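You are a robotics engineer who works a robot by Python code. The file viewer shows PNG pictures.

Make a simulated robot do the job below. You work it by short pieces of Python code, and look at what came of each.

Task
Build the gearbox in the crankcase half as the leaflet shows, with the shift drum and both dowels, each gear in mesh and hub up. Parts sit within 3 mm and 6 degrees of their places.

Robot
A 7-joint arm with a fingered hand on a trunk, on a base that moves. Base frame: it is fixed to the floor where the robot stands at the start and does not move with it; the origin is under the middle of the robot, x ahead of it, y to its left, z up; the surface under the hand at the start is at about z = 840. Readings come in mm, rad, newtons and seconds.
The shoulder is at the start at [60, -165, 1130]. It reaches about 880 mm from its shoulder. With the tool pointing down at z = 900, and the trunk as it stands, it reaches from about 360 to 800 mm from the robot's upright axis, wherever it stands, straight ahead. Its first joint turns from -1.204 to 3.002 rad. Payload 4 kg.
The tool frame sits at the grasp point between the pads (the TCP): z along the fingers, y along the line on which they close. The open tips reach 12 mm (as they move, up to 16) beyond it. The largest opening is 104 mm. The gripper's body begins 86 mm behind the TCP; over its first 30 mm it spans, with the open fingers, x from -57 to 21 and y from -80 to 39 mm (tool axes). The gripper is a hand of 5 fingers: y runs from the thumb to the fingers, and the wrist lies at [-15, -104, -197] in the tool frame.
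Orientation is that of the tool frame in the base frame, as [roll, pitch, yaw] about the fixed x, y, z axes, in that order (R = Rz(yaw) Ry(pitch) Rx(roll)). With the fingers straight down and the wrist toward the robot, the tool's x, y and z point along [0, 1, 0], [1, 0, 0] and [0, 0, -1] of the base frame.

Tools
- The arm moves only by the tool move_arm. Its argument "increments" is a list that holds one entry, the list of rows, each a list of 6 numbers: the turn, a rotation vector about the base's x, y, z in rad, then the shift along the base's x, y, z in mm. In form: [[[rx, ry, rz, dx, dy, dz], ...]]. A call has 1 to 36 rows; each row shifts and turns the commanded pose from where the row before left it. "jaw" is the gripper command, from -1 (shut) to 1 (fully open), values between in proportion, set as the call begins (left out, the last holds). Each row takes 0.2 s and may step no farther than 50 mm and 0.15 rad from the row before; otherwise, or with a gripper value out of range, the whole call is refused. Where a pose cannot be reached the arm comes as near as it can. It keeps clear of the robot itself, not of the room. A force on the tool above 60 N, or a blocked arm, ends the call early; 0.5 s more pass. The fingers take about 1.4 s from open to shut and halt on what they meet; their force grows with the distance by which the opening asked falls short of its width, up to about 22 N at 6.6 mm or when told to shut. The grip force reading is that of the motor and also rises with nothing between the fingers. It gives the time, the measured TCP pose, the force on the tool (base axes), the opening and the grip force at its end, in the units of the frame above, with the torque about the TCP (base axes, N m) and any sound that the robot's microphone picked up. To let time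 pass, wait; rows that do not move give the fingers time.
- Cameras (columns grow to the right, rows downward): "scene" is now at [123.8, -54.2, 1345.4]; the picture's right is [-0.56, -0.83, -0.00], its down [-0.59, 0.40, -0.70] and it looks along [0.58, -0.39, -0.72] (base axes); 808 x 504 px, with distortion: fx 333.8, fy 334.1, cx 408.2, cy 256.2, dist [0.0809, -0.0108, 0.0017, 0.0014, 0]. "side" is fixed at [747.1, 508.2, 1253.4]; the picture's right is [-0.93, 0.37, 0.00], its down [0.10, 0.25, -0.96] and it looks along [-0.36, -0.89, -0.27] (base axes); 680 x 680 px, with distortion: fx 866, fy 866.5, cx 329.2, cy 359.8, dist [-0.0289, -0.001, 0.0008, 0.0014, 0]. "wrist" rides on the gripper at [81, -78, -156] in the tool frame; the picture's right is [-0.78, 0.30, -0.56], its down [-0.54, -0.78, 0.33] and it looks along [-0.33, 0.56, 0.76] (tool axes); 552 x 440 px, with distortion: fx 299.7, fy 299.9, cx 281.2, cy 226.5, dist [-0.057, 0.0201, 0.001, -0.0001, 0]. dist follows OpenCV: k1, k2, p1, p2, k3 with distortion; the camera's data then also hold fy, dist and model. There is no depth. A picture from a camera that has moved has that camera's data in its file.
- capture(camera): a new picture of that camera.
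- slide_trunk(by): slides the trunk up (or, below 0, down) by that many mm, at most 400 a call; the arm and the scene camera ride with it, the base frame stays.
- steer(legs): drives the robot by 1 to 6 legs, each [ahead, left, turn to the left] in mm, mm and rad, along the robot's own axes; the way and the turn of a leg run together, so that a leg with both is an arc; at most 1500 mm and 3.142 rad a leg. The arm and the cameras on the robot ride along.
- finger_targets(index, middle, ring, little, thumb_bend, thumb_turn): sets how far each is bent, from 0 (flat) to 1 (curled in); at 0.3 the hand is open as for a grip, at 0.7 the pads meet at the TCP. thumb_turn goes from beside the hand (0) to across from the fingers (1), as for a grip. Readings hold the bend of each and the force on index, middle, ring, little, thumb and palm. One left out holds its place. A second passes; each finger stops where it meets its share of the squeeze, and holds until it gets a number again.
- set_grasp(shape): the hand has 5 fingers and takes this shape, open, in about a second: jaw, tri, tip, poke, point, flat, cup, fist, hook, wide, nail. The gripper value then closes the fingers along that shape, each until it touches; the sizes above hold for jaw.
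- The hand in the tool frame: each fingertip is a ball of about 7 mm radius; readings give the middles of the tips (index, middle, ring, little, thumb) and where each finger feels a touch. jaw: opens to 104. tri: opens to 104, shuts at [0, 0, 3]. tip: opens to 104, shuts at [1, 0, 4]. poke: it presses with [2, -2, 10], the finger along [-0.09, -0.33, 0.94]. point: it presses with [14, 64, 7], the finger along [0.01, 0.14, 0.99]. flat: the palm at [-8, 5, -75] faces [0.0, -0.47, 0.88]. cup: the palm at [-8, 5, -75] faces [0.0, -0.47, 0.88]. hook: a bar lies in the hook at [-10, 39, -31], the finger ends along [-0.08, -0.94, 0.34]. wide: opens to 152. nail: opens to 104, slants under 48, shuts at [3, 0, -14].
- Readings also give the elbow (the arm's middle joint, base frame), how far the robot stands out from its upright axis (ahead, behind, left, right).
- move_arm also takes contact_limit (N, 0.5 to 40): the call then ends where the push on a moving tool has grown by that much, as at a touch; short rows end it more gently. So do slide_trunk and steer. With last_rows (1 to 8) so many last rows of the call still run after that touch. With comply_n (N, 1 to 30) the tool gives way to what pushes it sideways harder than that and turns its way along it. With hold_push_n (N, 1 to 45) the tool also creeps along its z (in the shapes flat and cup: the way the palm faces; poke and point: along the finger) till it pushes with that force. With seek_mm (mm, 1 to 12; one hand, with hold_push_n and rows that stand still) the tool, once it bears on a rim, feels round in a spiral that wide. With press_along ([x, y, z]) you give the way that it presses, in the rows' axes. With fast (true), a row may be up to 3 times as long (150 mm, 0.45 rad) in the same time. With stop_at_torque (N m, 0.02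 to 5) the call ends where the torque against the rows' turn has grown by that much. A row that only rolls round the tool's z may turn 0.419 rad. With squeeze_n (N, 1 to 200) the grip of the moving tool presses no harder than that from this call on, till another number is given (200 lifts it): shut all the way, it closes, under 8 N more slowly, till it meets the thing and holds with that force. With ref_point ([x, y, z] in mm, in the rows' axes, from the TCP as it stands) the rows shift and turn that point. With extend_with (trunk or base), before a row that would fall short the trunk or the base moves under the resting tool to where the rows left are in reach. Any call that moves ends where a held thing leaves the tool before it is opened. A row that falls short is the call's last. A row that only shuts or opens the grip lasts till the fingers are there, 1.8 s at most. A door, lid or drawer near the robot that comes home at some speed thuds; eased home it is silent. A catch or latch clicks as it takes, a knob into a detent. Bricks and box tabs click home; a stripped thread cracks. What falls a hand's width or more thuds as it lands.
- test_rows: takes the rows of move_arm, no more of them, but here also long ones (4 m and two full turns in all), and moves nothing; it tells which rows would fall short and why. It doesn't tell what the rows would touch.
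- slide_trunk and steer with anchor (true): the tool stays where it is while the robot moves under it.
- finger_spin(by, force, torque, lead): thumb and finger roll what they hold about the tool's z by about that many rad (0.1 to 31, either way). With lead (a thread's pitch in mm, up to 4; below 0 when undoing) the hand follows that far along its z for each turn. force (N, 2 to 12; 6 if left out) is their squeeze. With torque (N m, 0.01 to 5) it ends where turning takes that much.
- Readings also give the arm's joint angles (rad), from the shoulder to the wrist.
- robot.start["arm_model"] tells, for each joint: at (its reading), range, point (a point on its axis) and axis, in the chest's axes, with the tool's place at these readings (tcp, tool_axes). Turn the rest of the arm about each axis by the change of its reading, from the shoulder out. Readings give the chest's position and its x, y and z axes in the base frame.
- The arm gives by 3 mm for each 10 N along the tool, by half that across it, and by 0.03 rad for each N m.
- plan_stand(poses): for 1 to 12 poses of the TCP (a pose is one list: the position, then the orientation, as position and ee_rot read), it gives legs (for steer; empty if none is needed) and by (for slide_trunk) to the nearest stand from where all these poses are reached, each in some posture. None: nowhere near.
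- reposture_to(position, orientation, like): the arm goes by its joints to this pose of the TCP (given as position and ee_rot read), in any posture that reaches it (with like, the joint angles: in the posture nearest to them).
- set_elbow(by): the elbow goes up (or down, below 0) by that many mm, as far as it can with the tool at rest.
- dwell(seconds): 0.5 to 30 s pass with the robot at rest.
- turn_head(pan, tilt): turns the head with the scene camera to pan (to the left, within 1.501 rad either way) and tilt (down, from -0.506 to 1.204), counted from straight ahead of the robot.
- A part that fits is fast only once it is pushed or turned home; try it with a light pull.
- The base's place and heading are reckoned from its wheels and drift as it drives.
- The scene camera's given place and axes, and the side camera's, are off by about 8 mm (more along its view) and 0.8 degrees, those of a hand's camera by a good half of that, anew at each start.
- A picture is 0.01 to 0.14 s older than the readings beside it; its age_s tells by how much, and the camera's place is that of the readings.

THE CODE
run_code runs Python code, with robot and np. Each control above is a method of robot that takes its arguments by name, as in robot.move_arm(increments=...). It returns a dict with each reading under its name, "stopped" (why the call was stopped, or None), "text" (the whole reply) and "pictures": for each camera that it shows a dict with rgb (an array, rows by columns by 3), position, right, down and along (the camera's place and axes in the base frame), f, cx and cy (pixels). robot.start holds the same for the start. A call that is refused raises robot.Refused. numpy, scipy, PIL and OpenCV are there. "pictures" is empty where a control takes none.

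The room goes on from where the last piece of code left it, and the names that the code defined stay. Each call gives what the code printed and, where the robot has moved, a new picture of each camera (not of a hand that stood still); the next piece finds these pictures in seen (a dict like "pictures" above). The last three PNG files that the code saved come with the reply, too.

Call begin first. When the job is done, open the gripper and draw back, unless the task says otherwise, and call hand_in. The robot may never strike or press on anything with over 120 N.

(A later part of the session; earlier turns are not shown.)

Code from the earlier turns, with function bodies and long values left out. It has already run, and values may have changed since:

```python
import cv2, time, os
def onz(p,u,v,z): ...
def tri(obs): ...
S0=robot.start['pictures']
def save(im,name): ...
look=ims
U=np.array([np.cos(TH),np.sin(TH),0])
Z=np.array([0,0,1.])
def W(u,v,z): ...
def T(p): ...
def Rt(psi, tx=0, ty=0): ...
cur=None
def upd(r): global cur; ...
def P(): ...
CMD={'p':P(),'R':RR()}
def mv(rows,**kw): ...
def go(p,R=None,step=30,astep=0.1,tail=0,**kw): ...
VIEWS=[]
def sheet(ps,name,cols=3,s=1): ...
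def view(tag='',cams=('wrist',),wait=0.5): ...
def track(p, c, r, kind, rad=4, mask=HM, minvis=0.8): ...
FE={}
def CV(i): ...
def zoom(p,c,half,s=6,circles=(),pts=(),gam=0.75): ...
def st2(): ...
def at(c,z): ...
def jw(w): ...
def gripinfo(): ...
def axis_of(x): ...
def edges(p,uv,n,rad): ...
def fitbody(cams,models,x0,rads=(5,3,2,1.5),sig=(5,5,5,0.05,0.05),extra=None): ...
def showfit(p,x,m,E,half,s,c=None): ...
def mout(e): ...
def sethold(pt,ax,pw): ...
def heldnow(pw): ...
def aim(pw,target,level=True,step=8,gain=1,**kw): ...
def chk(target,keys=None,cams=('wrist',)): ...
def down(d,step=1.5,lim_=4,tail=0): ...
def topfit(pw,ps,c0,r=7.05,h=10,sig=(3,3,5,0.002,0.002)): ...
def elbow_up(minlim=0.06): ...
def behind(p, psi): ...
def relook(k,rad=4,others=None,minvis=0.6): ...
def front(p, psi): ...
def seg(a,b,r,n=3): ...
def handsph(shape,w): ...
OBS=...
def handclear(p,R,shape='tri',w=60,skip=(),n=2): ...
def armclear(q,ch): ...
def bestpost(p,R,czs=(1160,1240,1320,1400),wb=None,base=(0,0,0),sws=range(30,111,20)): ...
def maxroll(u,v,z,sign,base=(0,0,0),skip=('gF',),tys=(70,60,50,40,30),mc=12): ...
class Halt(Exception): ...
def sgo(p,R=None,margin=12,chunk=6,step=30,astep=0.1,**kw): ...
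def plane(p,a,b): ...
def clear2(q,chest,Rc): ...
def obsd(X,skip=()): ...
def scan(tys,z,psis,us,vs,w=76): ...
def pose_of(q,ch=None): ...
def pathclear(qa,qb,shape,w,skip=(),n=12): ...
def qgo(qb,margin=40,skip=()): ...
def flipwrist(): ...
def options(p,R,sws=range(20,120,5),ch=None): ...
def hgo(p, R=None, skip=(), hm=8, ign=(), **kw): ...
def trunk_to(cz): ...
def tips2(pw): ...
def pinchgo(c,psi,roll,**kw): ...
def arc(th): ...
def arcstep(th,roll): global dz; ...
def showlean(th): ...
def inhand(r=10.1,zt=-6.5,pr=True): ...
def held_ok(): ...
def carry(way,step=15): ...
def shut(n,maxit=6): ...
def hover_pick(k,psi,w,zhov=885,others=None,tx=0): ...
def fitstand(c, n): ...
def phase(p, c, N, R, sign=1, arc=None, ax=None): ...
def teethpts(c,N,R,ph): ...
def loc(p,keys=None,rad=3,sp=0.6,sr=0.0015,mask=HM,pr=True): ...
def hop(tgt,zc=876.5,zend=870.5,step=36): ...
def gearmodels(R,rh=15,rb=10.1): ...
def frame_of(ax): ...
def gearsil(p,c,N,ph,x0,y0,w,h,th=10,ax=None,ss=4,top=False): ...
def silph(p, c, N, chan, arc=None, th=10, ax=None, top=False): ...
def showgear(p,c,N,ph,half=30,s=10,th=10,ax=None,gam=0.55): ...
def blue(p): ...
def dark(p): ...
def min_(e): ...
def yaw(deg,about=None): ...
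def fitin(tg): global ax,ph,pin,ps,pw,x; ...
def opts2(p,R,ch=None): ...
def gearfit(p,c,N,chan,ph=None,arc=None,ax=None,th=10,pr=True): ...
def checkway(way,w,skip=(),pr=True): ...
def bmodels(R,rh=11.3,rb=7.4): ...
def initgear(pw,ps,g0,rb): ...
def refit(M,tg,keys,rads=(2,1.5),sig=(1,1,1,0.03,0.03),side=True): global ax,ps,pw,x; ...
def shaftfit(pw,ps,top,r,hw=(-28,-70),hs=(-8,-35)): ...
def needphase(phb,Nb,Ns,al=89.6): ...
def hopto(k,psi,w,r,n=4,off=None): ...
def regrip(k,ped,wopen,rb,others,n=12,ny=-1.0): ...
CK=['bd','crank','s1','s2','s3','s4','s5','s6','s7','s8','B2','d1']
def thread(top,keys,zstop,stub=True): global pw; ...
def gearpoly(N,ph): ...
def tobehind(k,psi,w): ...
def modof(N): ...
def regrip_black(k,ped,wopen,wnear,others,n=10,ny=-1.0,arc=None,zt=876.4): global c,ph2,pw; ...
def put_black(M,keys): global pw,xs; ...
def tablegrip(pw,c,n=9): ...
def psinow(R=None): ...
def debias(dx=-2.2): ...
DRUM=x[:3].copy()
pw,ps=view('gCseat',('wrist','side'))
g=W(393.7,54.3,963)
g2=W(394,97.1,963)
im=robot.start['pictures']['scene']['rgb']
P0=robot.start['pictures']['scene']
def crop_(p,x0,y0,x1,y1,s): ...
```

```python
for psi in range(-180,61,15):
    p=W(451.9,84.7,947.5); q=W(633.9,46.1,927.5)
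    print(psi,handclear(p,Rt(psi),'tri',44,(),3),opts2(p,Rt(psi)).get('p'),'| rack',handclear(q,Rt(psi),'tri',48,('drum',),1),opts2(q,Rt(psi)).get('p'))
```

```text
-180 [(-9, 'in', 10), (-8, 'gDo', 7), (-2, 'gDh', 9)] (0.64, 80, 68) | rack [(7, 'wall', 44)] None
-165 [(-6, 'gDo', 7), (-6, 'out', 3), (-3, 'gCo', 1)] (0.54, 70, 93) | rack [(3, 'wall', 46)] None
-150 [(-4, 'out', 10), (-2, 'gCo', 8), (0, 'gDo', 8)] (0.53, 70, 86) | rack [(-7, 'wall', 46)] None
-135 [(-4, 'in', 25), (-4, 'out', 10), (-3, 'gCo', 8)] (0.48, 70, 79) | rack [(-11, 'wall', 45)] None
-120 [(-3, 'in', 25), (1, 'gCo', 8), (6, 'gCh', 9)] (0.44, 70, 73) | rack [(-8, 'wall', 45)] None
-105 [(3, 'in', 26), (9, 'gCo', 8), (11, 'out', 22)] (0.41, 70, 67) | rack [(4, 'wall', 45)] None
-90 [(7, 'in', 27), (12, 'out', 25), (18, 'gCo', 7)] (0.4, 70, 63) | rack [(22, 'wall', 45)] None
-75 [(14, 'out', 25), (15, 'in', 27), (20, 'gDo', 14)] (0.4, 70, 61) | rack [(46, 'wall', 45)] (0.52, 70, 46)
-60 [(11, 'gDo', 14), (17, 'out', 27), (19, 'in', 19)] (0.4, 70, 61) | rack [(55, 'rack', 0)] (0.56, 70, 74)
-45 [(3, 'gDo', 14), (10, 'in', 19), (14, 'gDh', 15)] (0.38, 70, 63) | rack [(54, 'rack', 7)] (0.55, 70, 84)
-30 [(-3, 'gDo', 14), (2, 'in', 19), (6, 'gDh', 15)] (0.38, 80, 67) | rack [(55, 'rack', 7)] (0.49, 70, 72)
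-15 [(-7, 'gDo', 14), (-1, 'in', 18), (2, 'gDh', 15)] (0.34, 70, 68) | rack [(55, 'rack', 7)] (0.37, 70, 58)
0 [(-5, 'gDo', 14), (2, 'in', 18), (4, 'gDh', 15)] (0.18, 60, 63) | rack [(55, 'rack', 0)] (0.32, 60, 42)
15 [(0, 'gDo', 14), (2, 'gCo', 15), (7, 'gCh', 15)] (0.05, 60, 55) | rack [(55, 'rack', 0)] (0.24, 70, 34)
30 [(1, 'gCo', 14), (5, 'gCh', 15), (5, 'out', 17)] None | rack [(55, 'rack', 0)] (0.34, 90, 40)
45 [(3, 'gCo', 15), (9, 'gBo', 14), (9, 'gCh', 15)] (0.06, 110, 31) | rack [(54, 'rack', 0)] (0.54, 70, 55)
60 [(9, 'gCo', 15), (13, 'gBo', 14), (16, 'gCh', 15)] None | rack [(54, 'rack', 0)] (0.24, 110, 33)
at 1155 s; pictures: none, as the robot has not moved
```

```python
hgo(W(540,70,1030),Rt(-70),jaw=jw(50)); hgo(W(633.5,47,985),Rt(-68),step=20)
pw,ps=view('drum',('wrist','side')); loc(pw,['d1','d2','s4','s5']); pc=CV(pw)
RD=16.6
md=[[('ring',0,RD,'far'),('ring',0,13.2,'near'),('side',-3,-40,RD),('ring',12.0,5.8,'far')],[('ring',0,13.2,'near'),('side',-25,-55,RD)]]
x,sd_,E=fitbody([pc,CV(ps)],md,np.r_[DRUM,0,0],rads=(3,2,1.5),sig=(3,3,0.5,0.005,0.005)); print(T(x[:3]),sd_); 
sheet([showfit(pc,x,md[0],E[0],60,6),showfit(CV(ps),x,md[1],E[1],60,6)],'b.png',2)
d=at(x[:3]+1.0*pw['Rtool'][:,1]-pw['tcp'],0)+(927.5-pw['tcp'][2])*Z; print(T(d))
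go(CMD['p']+d+12*Z,step=10); go(CMD['p']-12*Z,step=3,contact_limit=3)
pw=view('drum'); loc(pw,['d1','d2','s4','s5']); pc=CV(pw)
x,sd_,E=fitbody([pc],[[('ring',0,RD,'far'),('ring',0,13.2,'near'),('ring',12.0,5.8,'far')]],x,rads=(3,2,1.5),sig=(3,3,0.3,0.002,0.002)); print('in tool',pw['Rtool'].T@(x[:3]-pw['tcp']),T(P()))
save(zoom(pc,x[:3],70,5,circles=[(x[:3],RD),(x[:3]+12*Z,5.8)]),'a.png')
```

```text
loc n 0 maxres 0 tcp [634.46  44.99 986.05] -cmd [ 0.96 -2.01  1.05] R [-0.05  0.41 -0.23]
[634.29  45.63 933.82] [0.11 0.12 0.18 0.   0.  ]
[  0.2   -0.3  -58.55]
loc n 0 maxres 0 tcp [635.01  45.25 926.66] -cmd [ 1.31 -1.46  0.21] R [-0.06  0.34 -0.2 ]
in tool [-0.69 -1.1  -6.81] [634.97  45.89 926.  ]
at 1162 s; pictures: scene, wrist, side, b.png, a.png
```

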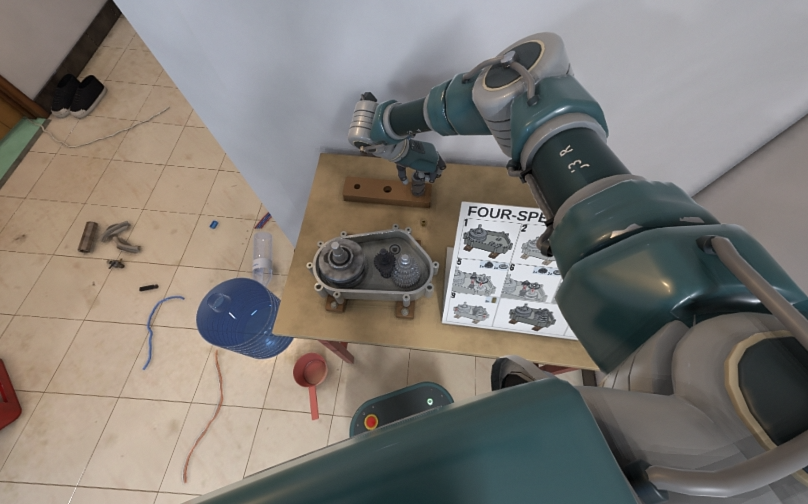

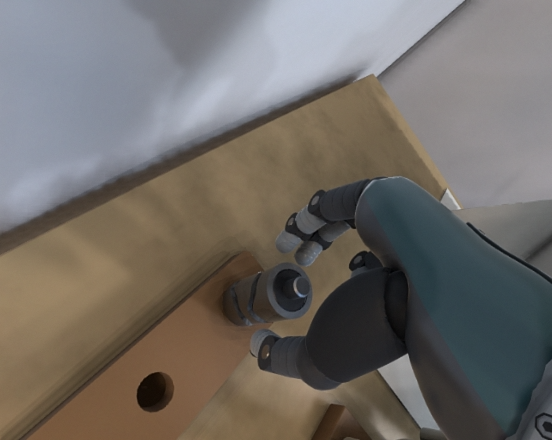

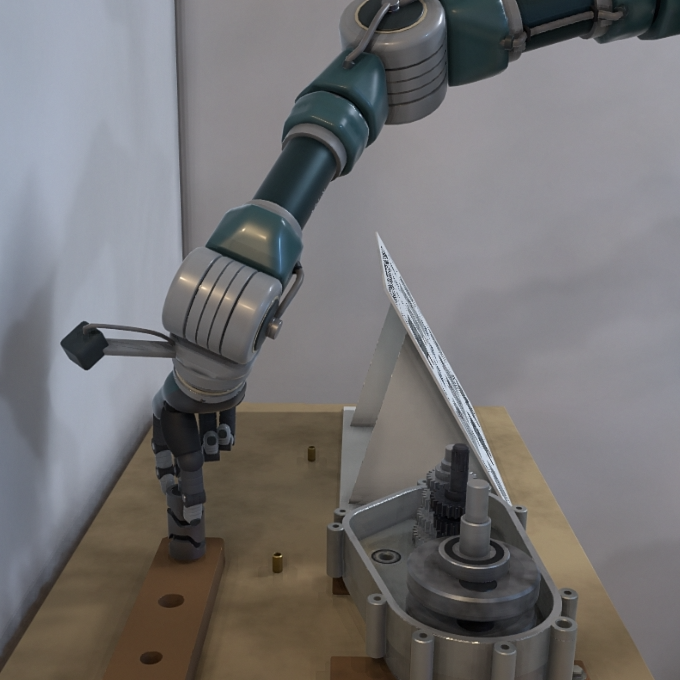

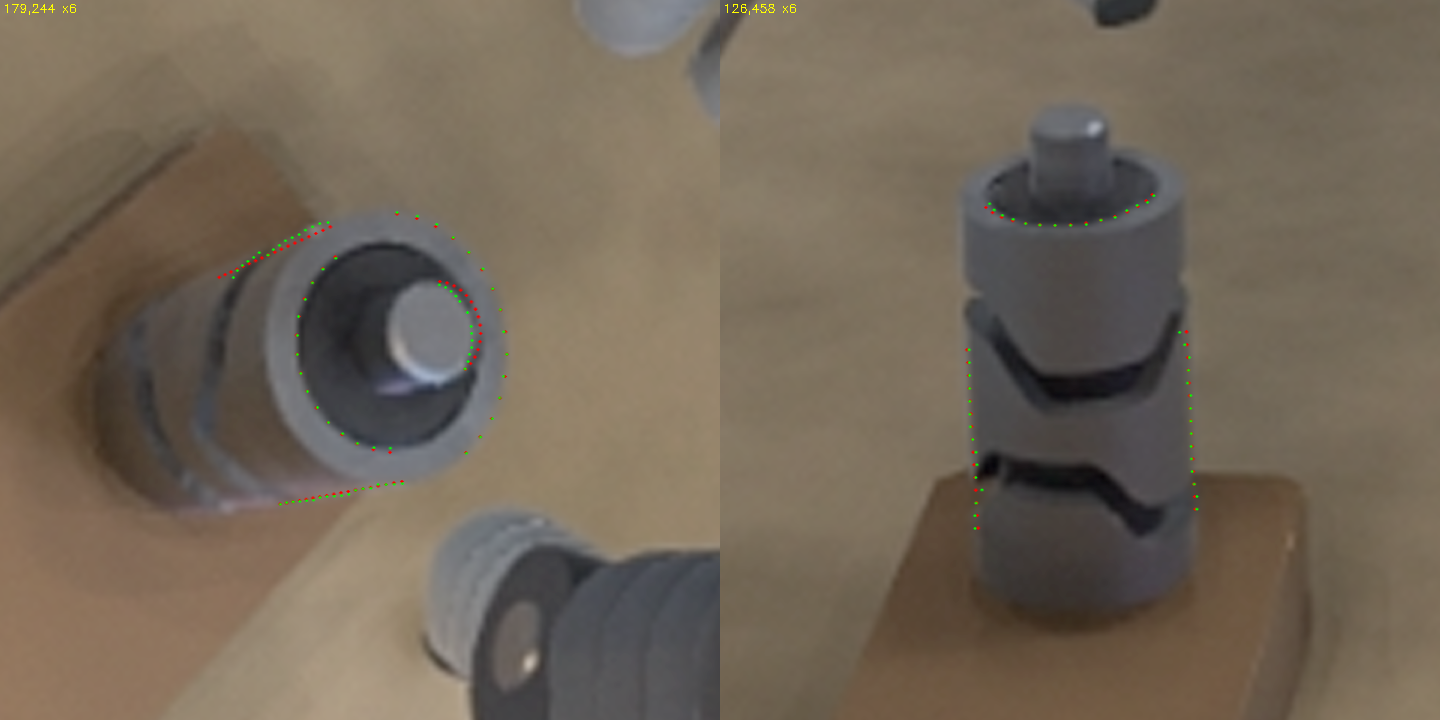

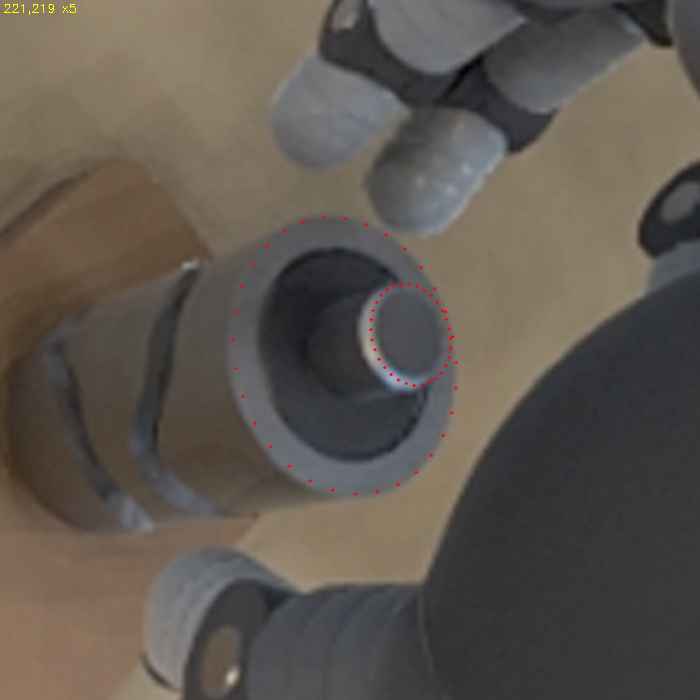

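```python
go(CMD['p']+at(-0.6*pw['Rtool'][:,0],0),step=1)
shut(16); print(T(cur['mean force']),T(cur['ft_torque']))
r=go(CMD['p']+8*Z,step=2,contact_limit=10); upd(robot.dwell(seconds=1.5)); gripinfo()
if not r['stopped']:
    r=go(CMD['p']+32*Z,step=3,contact_limit=8); gripinfo()
pw,ps=view('drum',('wrist','side')); loc(pw,['d1','s4','s5']); st2()
sheet([zoom(CV(pw),pw['tcp']-25*Z,70,5),zoom(CV(ps),pw['tcp']-40*Z,(50,70),5)],'a.png',2)
```

```text
w 26.4 gf 15.8 ff [7.5, 8.3, 0.0, 0.0, 14.8, 0.0] tips [[9.3, 19.2, 4.3], [-9.0, 19.1, 3.7], [0.1, -21.5, 2.6]] touch [[7.1, 14.6, 3.8], [-6.0, 15.1, 4.1], None, None, [0.0, -17.7, 3.4]] F [ 0.45 -0.27  0.08]
[ 0.45 -0.27  0.08] [-0.02 -0.03  0.01]
w 26.3 gf 15.8 ff [7.6, 7.6, 0.0, 0.0, 14.1, 0.1] tips [[9.3, 19.2, 4.3], [-8.0, 18.8, 4.1], [0.7, -23.2, 2.9]] touch [[6.7, 15.5, 4.3], [-6.3, 14.7, 3.5], None, None, [0.3, -18.1, 2.9]] F [-0.03 -0.13 -2.82]
w 26.3 gf 16.4 ff [7.6, 7.8, 0.0, 0.0, 14.1, 0.1] tips [[9.3, 19.2, 4.3], [-8.0, 18.8, 4.1], [0.7, -23.2, 2.9]] touch [[7.4, 14.8, 3.9], [-5.8, 14.9, 3.6], None, None, [0.0, -17.8, 2.3]] F [-0.5 -0.1 -3.1]
loc n 0 maxres 0 tcp [634.14  45.07 967.68] -cmd [ 0.99 -1.41  1.23] R [-0.01  0.29 -0.26]
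uvz [633.67  44.59 968.2 ] sw 63 q [ 1.41  0.34 -2.12  1.1  -1.87  1.46 -0.64] lim 0.44 (55, 'cam') fore (139, 137) cz 1408.9 F [ 0.09  0.58 -2.8 ] None
at 1172 s; pictures: scene, wrist, side, a.png
```

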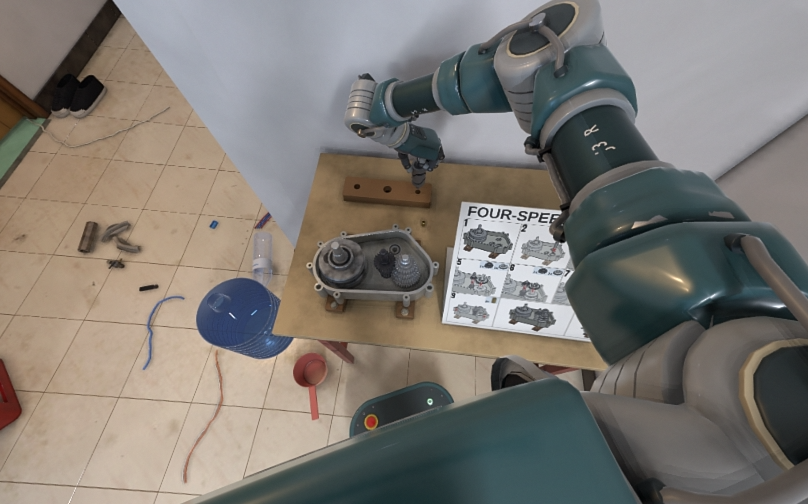

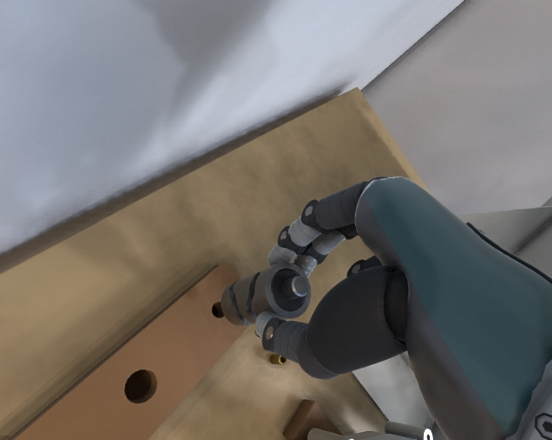

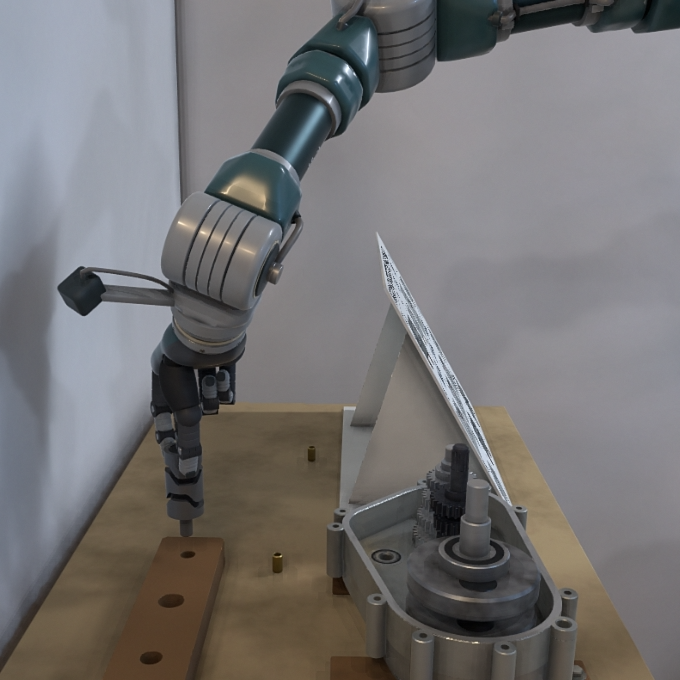

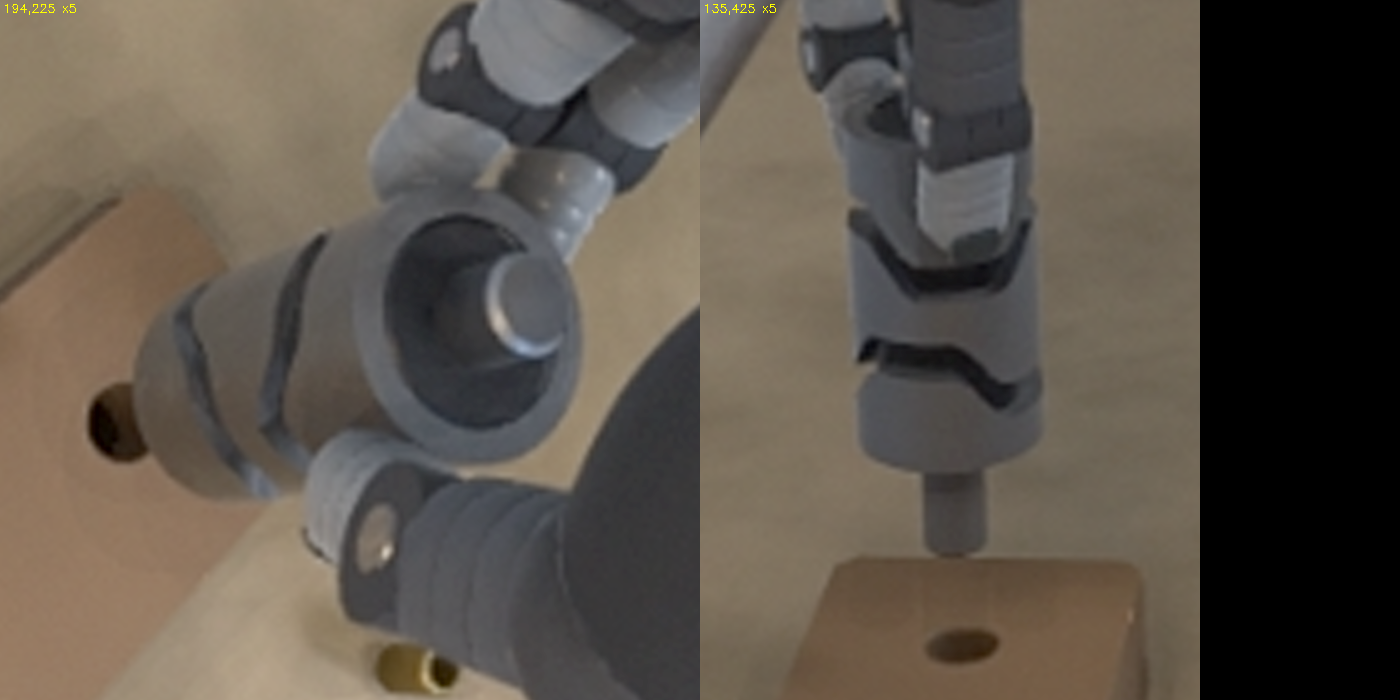

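```python
del OBS['drum']
try: carry([(625,50,1025,-70),(540,72,1028,-72),(451.9,84.7,1025,-72),(451.9,84.7,990,-72)],step=15)
except Halt as e: print('HALT',e)
CD=[k for k in CK if k!='bd']
def mdr(e):
    Lb=62+e[0]; Ls=83.5+e[1]
    return [[('ring',0,RD,(100,250)),('ring',0,13.2,'near'),('ring',0,RD,(-40,40)),('side',-3,-58,RD,(1,)),('ring',-Lb,RD,'near')],
            [('side',-22,-58,RD),('ring',-Lb,RD,(-60,60)),('side',-71,-80,6),('ring',-Ls+0.4,5.8,'near')]]
pw,ps=view('drum',('wrist','side')); loc(pw,CD)
x,sd_,E=fitbody([CV(pw),CV(ps)],mdr,np.r_[pw['tcp']+pw['Rtool']@np.array([0,-1.5,-6.5]),0,0],rads=(3,2,1.5),extra=[0,0]); print(T(x[:3]),np.degrees(x[3:5]),x[5:],sd_)
Md=mdr(x[5:]); LD=83.5+x[6]; ax=axis_of(x); sethold(x[:3]-LD*ax,ax,pw); print(T(x[:3]-LD*ax-FE['bd']['c']))
sheet([showfit(CV(pw),x,Md[0],E[0],70,5),showfit(CV(ps),x,Md[1],E[1],(50,70),5)],'a.png',2)
```

```text
loc n 3 maxres 0.09 tcp [452.57  82.32 990.61] -cmd [ 0.67 -2.38  0.61] R [-0.1   0.21 -0.04]
[452.92  84.42 997.93] [-0.4  -0.21] [0.87 1.68] [0.2  0.18 0.35 0.   0.   0.33 0.39]
held in tool [ 1.95 -2.05 77.85] [-0.67  0.11]
[ 1.58  0.01 22.05]
at 1178 s; pictures: scene, wrist, side, a.png
```

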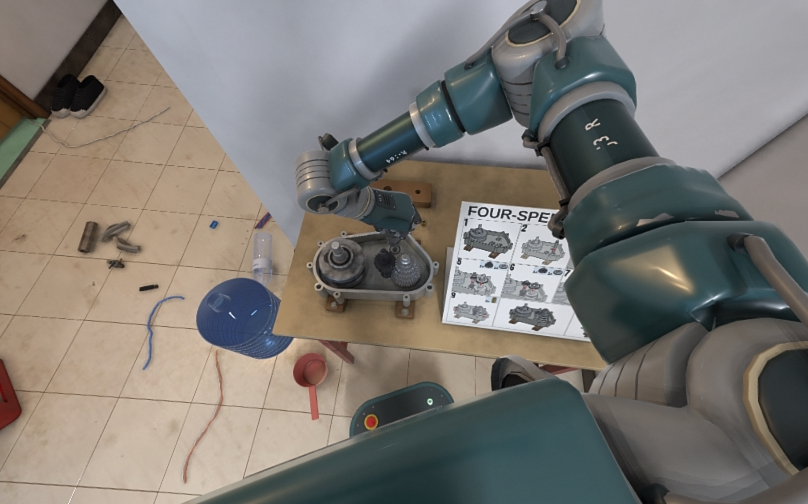

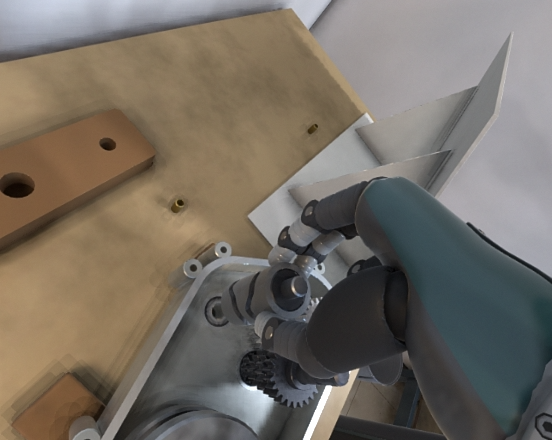

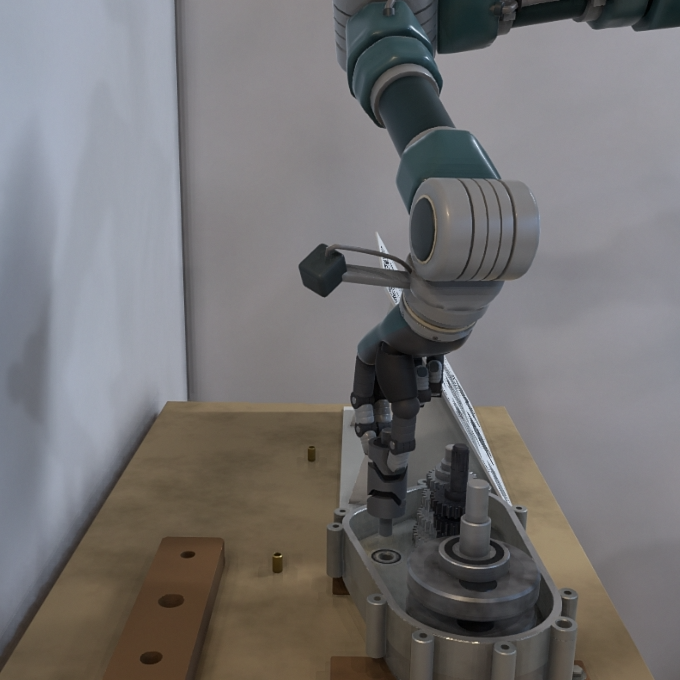

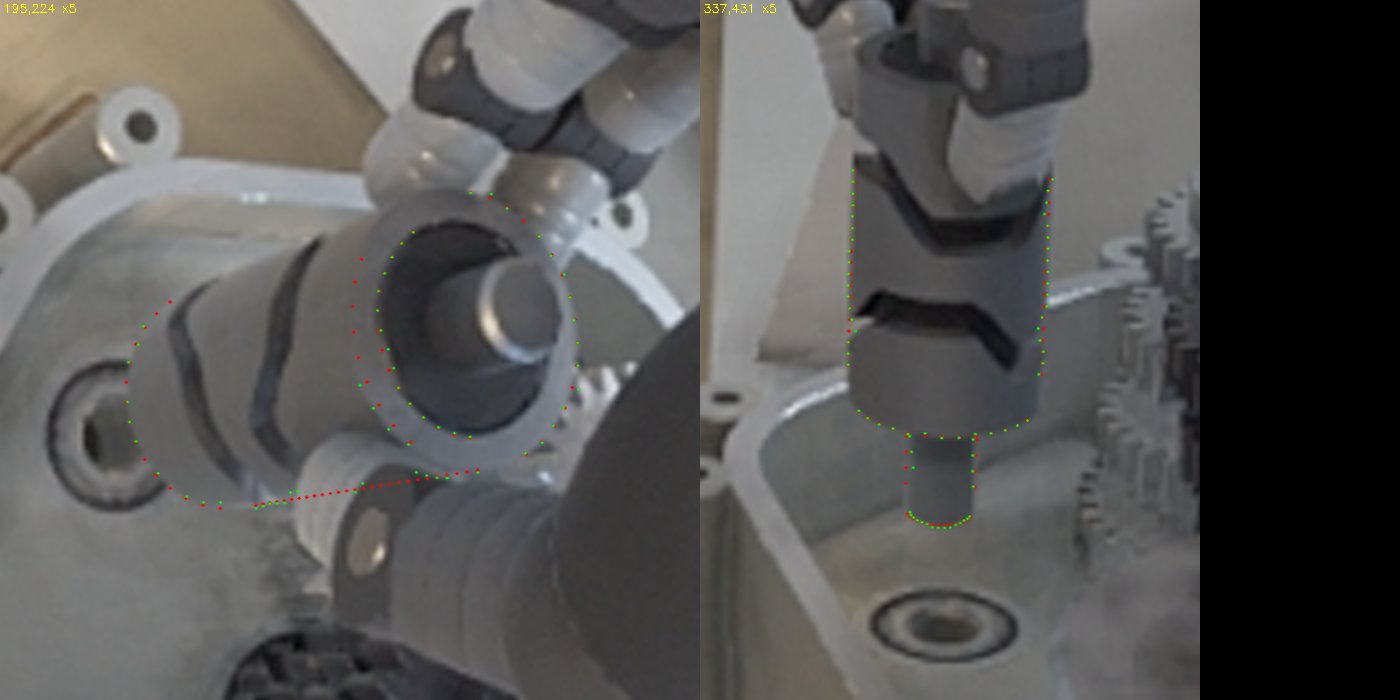

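```python
Md[0][3]=('side',-12,-58,RD,(-1,))
def fitdr(tg,stub=True):
    global pw,ps,x,ax
    pw,ps=view('drum',('wrist','side')); loc(pw,CD); pt,ax=heldnow(pw)
    m=Md if stub else [Md[0],Md[1][:1]]
    x,sd_,E=fitbody([CV(pw),CV(ps)],m,np.r_[pt+LD*ax,T(ax)[:2]],rads=(2,1.5),sig=(1,1,1,0.02,0.02)); ax=axis_of(x); sethold(x[:3]-LD*ax,ax,pw)
    print('bottom-target',T(x[:3]-LD*ax-tg),'tilt',np.degrees(x[3:5]),'F',T(cur['mean force']))
    sheet([showfit(CV(pw),x,m[0],E[0],70,5),showfit(CV(ps),x,m[1],E[1],(50,70),5)],'a.png',2)
BD=FE['bd']['c']; fitdr(BD)
aim(pw,BD+6*Z,step=4); fitdr(BD)
aim(pw,BD+3*Z,step=2,level=False); fitdr(BD)
e=at(heldnow(pw)[0]-BD,0)
if np.linalg.norm(e)>0.5: go(CMD['p']-0.8*e,step=1); pw=chk(BD,CD)
r=down(11,step=1,lim_=3); fitdr(BD,False)
```

```text
loc n 3 maxres 0.09 tcp [452.64  82.26 990.66] -cmd [ 0.74 -2.44  0.66] R [-0.1   0.2  -0.04]
held in tool [ 1.62 -1.98 77.93] [-0.6   0.23]
bottom-target [ 1.37 -0.2  22.01] tilt [-0.3 -0.3] F [-0.03 -0.01 -2.64]
loc n 3 maxres 0.1 tcp [452.4   82.81 974.53] -cmd [ 1.46 -2.51  0.53] R [-0.32  0.4  -0.  ]
held in tool [ 1.82 -2.79 77.91] [-0.73  0.81]
bottom-target [0.4  0.46 5.88] tilt [ 0.26 -0.37] F [ 0.07 -0.06 -2.73]
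loc n 3 maxres 0.12 tcp [451.85  82.15 972.31] -cmd [ 1.31 -2.71  1.19] R [-0.29  0.38  0.01]
held in tool [ 1.45 -2.72 78.05] [-0.53  0.8 ]
bottom-target [-0.47 -0.34  3.53] tilt [ 0.42 -0.33] F [-0.03  0.14 -3.17]
loc n 3 maxres 0.06 tcp [452.02  82.55 971.82] -cmd [ 1.11 -2.59  0.7 ] R [-0.31  0.42 -0.02]
   held-target [-0.34  0.03  3.04] tilt [ 0.46 -0.31] F [ 0.2  -0.25 -2.87]
down: z 961.3 moved 9.8 F [ 0.73  0.13 -2.97] Tq [ 0.02  0.01 -0.01] 
loc n 3 maxres 0.07 tcp [451.36  83.64 961.41] -cmd [ 0.45 -1.49  1.29] R [-0.29  0.46 -0.11]
held in tool [ 3.03 -3.31 77.68] [-1.94  0.95]
bottom-target [ 0.27  2.2  -7.03] tilt [-0.79 -0.91] F [-0.17 -0.17 -2.89]
at 1186 s; pictures: scene, wrist, side, a.png
```

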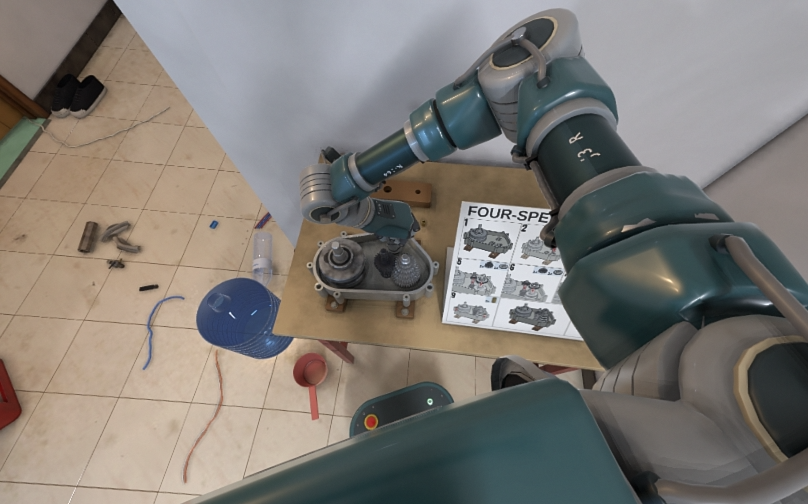

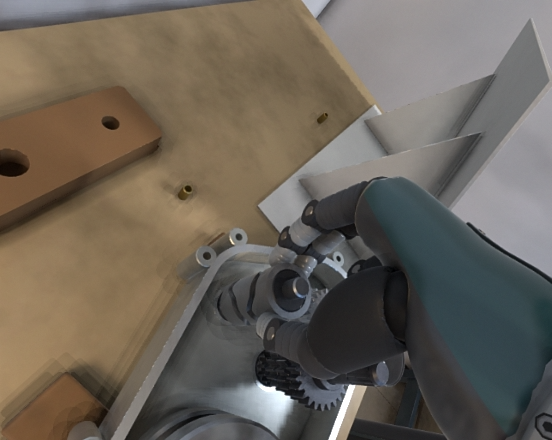

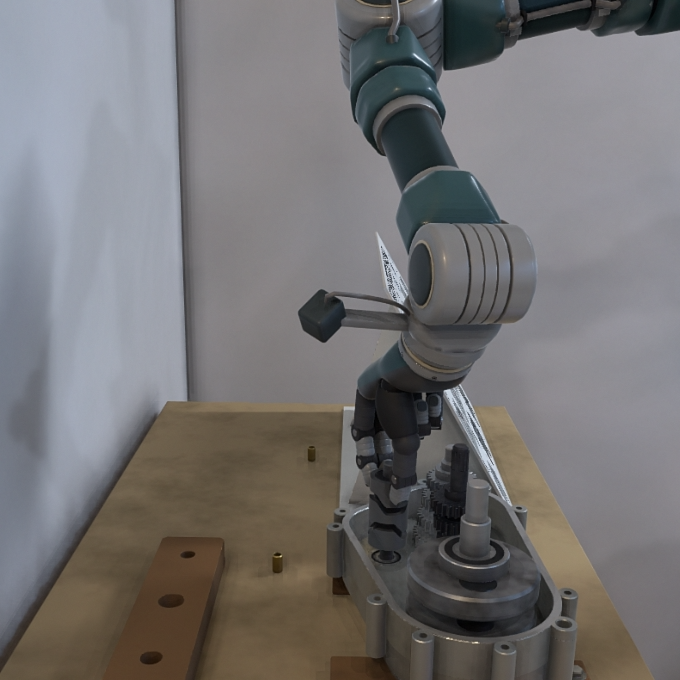

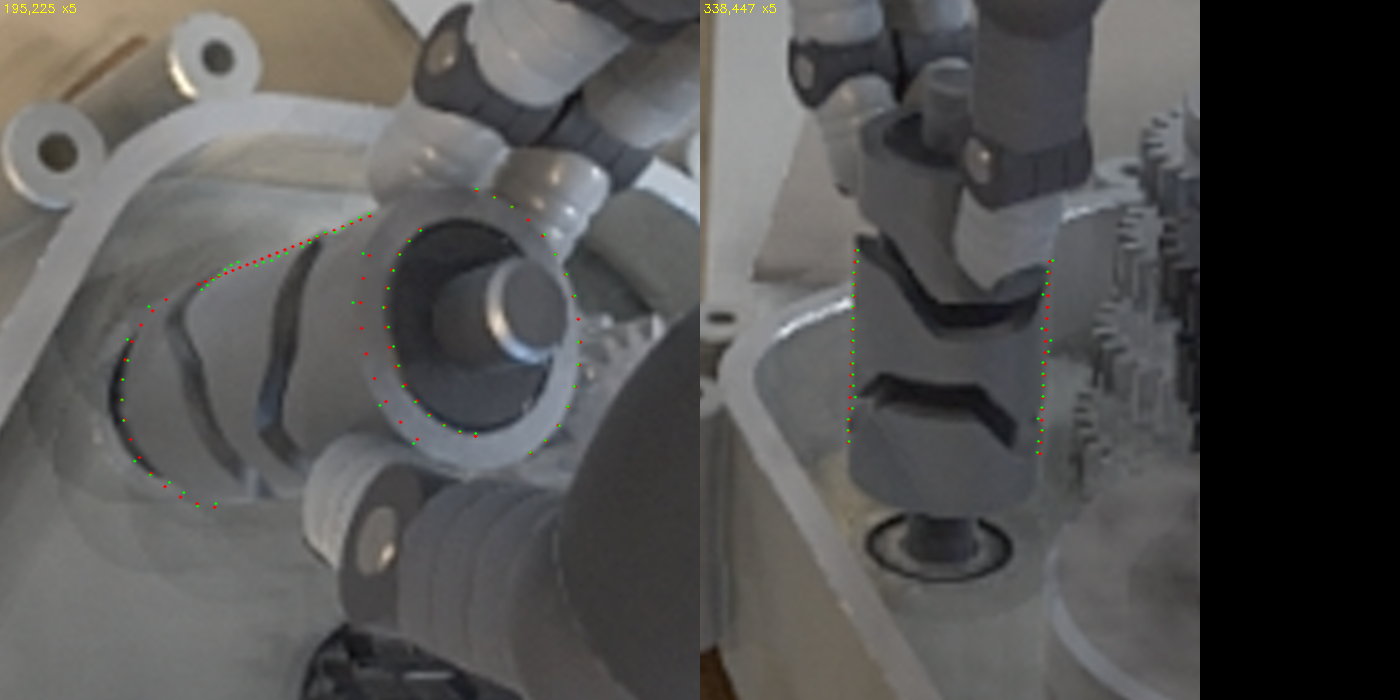

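```python
go(CMD['p']+0.4*U,step=1)
r=down(19,step=1,lim_=4); pw=chk(BD,CD); gripinfo()
go(CMD['p']-2.2*Z,step=0.5); pw=chk(BD,CD)
go(CMD['p']+1.6*Z,step=1); pw=chk(BD,CD)
```

```text
STOPPED: stopped in row 18: the force on the tool changed by as much as was asked; the commanded pose now lies on the row's line, as far along as the tool got
down: z 947.4 moved 12.7 F [-0.16  0.1  -0.76] Tq [ 0.02  0.03 -0.03] 
loc n 3 maxres 0.07 tcp [452.41  82.77 947.02] -cmd [ 1.1  -2.36 -0.38] R [-0.08 -0.11  0.05]
   held-target [  1.43   1.3  -21.42] tilt [-0.87 -0.89] F [-0.07  0.14 -0.75]
w 26.2 gf 16.1 ff [7.6, 9.3, 0.0, 0.0, 14.8, 0.0] tips [[9.3, 19.1, 3.8], [-8.0, 18.8, 4.1], [0.1, -22.4, 3.4]] touch [[6.9, 14.5, 3.8], [-5.4, 14.6, 4.0], None, None, [0.5, -18.4, 2.8]] F [-0.07  0.14 -0.75]
loc n 3 maxres 0.08 tcp [452.02  82.95 946.87] -cmd [ 0.71 -2.18  1.67] R [ 0.04 -0.12 -0.03]
   held-target [  1.07   1.65 -21.56] tilt [-0.88 -1.01] F [0.69 0.58 3.67]
loc n 3 maxres 0.06 tcp [451.72  83.16 947.14] -cmd [ 0.41 -1.97  0.34] R [-0.   -0.13 -0.02]
   held-target [  0.76   1.79 -21.29] tilt [-0.89 -0.96] F [0.66 0.49 1.59]
at 1195 s; pictures: scene, wrist, side
```

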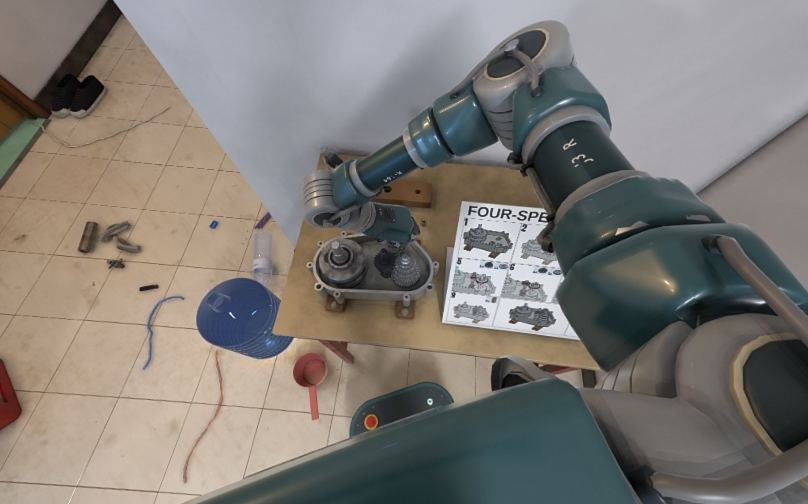

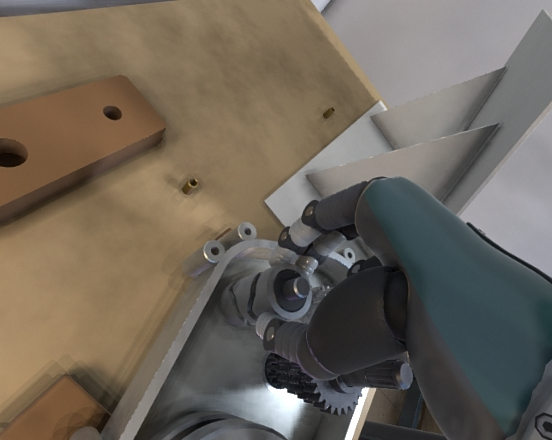

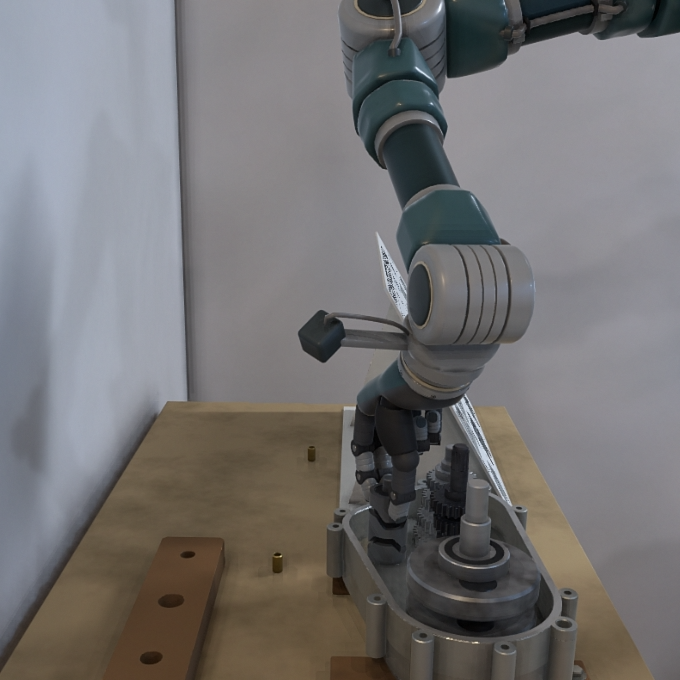

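```python
go(CMD['p']+0.6*Z,step=1)
mv([[0.]*6]*4,jaw=jw(43)); gripinfo()
go(CMD['p']+30*Z,step=3,contact_limit=3); go(at(CMD['p'],1045),step=12)
OBS['drum']=((451.9,84.7),17,954.5); OBS['drums']=((451.9,84.7),6,966.5)
CD=['crank','s1','s2','s3','s4','s5','s6','s7','s8','B2','d1']
pw,ps=view('drumseat',('wrist','side')); loc(pw,CD)
x,sd_,E=fitbody([CV(pw),CV(ps)],[Md[0][:4],[('side',-3,-58,RD),('ring',0,13.2,'near'),('ring',-62.8,RD,(-60,60))]],np.r_[W(451.9,84.7,954.3),0,0],rads=(2,1.5),sig=(2,2,2,0.03,0.03)); print('drum',T(x[:3]),np.degrees(x[3:]))
BV=[]
for (u,v,z,psi) in ((400,150,1045,-30),(380,200,1045,-10),(370,190,1045,15),(400,110,1045,-10)):
    try: hgo(W(u,v,z),Rt(psi))
    except Halt as e: print(e); continue
    p=view('boss'); loc(p,[k for k in CD if k!='B2']); BV.append(p)
ims=[]
for k in ('B1','B2'):
    ob=[]
    for p in BV:
        t=track(CV(p),FE[k]['c'],FE[k]['r'],'hole',4)
        if t: ob.append((CV(p),*t[0])); print(k,T(onz(CV(p),*t[0],920.4)),round(t[1],2),round(t[2],1)); ims.append(zoom(CV(p),FE[k]['c'],20,10,circles=[(FE[k]['c'],FE[k]['r'])]))
    if len(ob)>1: X,res=tri(ob); print(k,T(X),np.round(res,2),FE[k]['r'])
sheet(ims,'a.png',4)
```

```text
w 42.3 gf 0.1 ff [0.1, 0.1, 0.0, 0.0, 0.0, 0.0] tips [[9.0, 28.2, 3.9], [-8.9, 28.7, 4.0], [0.0, -29.9, 2.9]] touch None F [0.03 0.16 0.18]
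loc n 4 maxres 0.11 tcp [ 451.3    83.4  1042.88] -cmd [-0.01 -1.73 -2.12] R [-0.09 -0.12  0.02]
drum [452.12  84.64 954.03] [-0.17  0.16]
loc n 4 maxres 0.17 tcp [ 402.14  147.87 1042.89] -cmd [ 2.14 -2.13 -2.11] R [ 0.18 -0.14  0.06]
loc n 6 maxres 0.13 tcp [ 381.29  197.43 1043.15] -cmd [ 1.29 -2.57 -1.85] R [0.19 0.03 0.3 ]
loc n 6 maxres 0.22 tcp [ 371.72  187.62 1043.19] -cmd [ 1.72 -2.38 -1.81] R [0.27 0.09 0.09]
loc n 8 maxres 0.21 tcp [ 401.72  108.43 1042.93] -cmd [ 1.72 -1.57 -2.07] R [0.35 0.2  0.37]
B1 [336.44 232.63 920.4 ] 0.91 5.3
B1 [335.64 233.03 920.4 ] 0.91 5.7
B1 [335.42 232.53 920.4 ] 0.91 5.7
B1 [335.98 232.   920.4 ] 0.92 5.1
B1 [335.92 232.35 917.39] [0.05 0.14 0.12 0.04] 5.297880105631036
B2 [356.37  -0.51 920.4 ] 0.98 6.6
at 1210 s; pictures: scene, wrist, side, a.png
```

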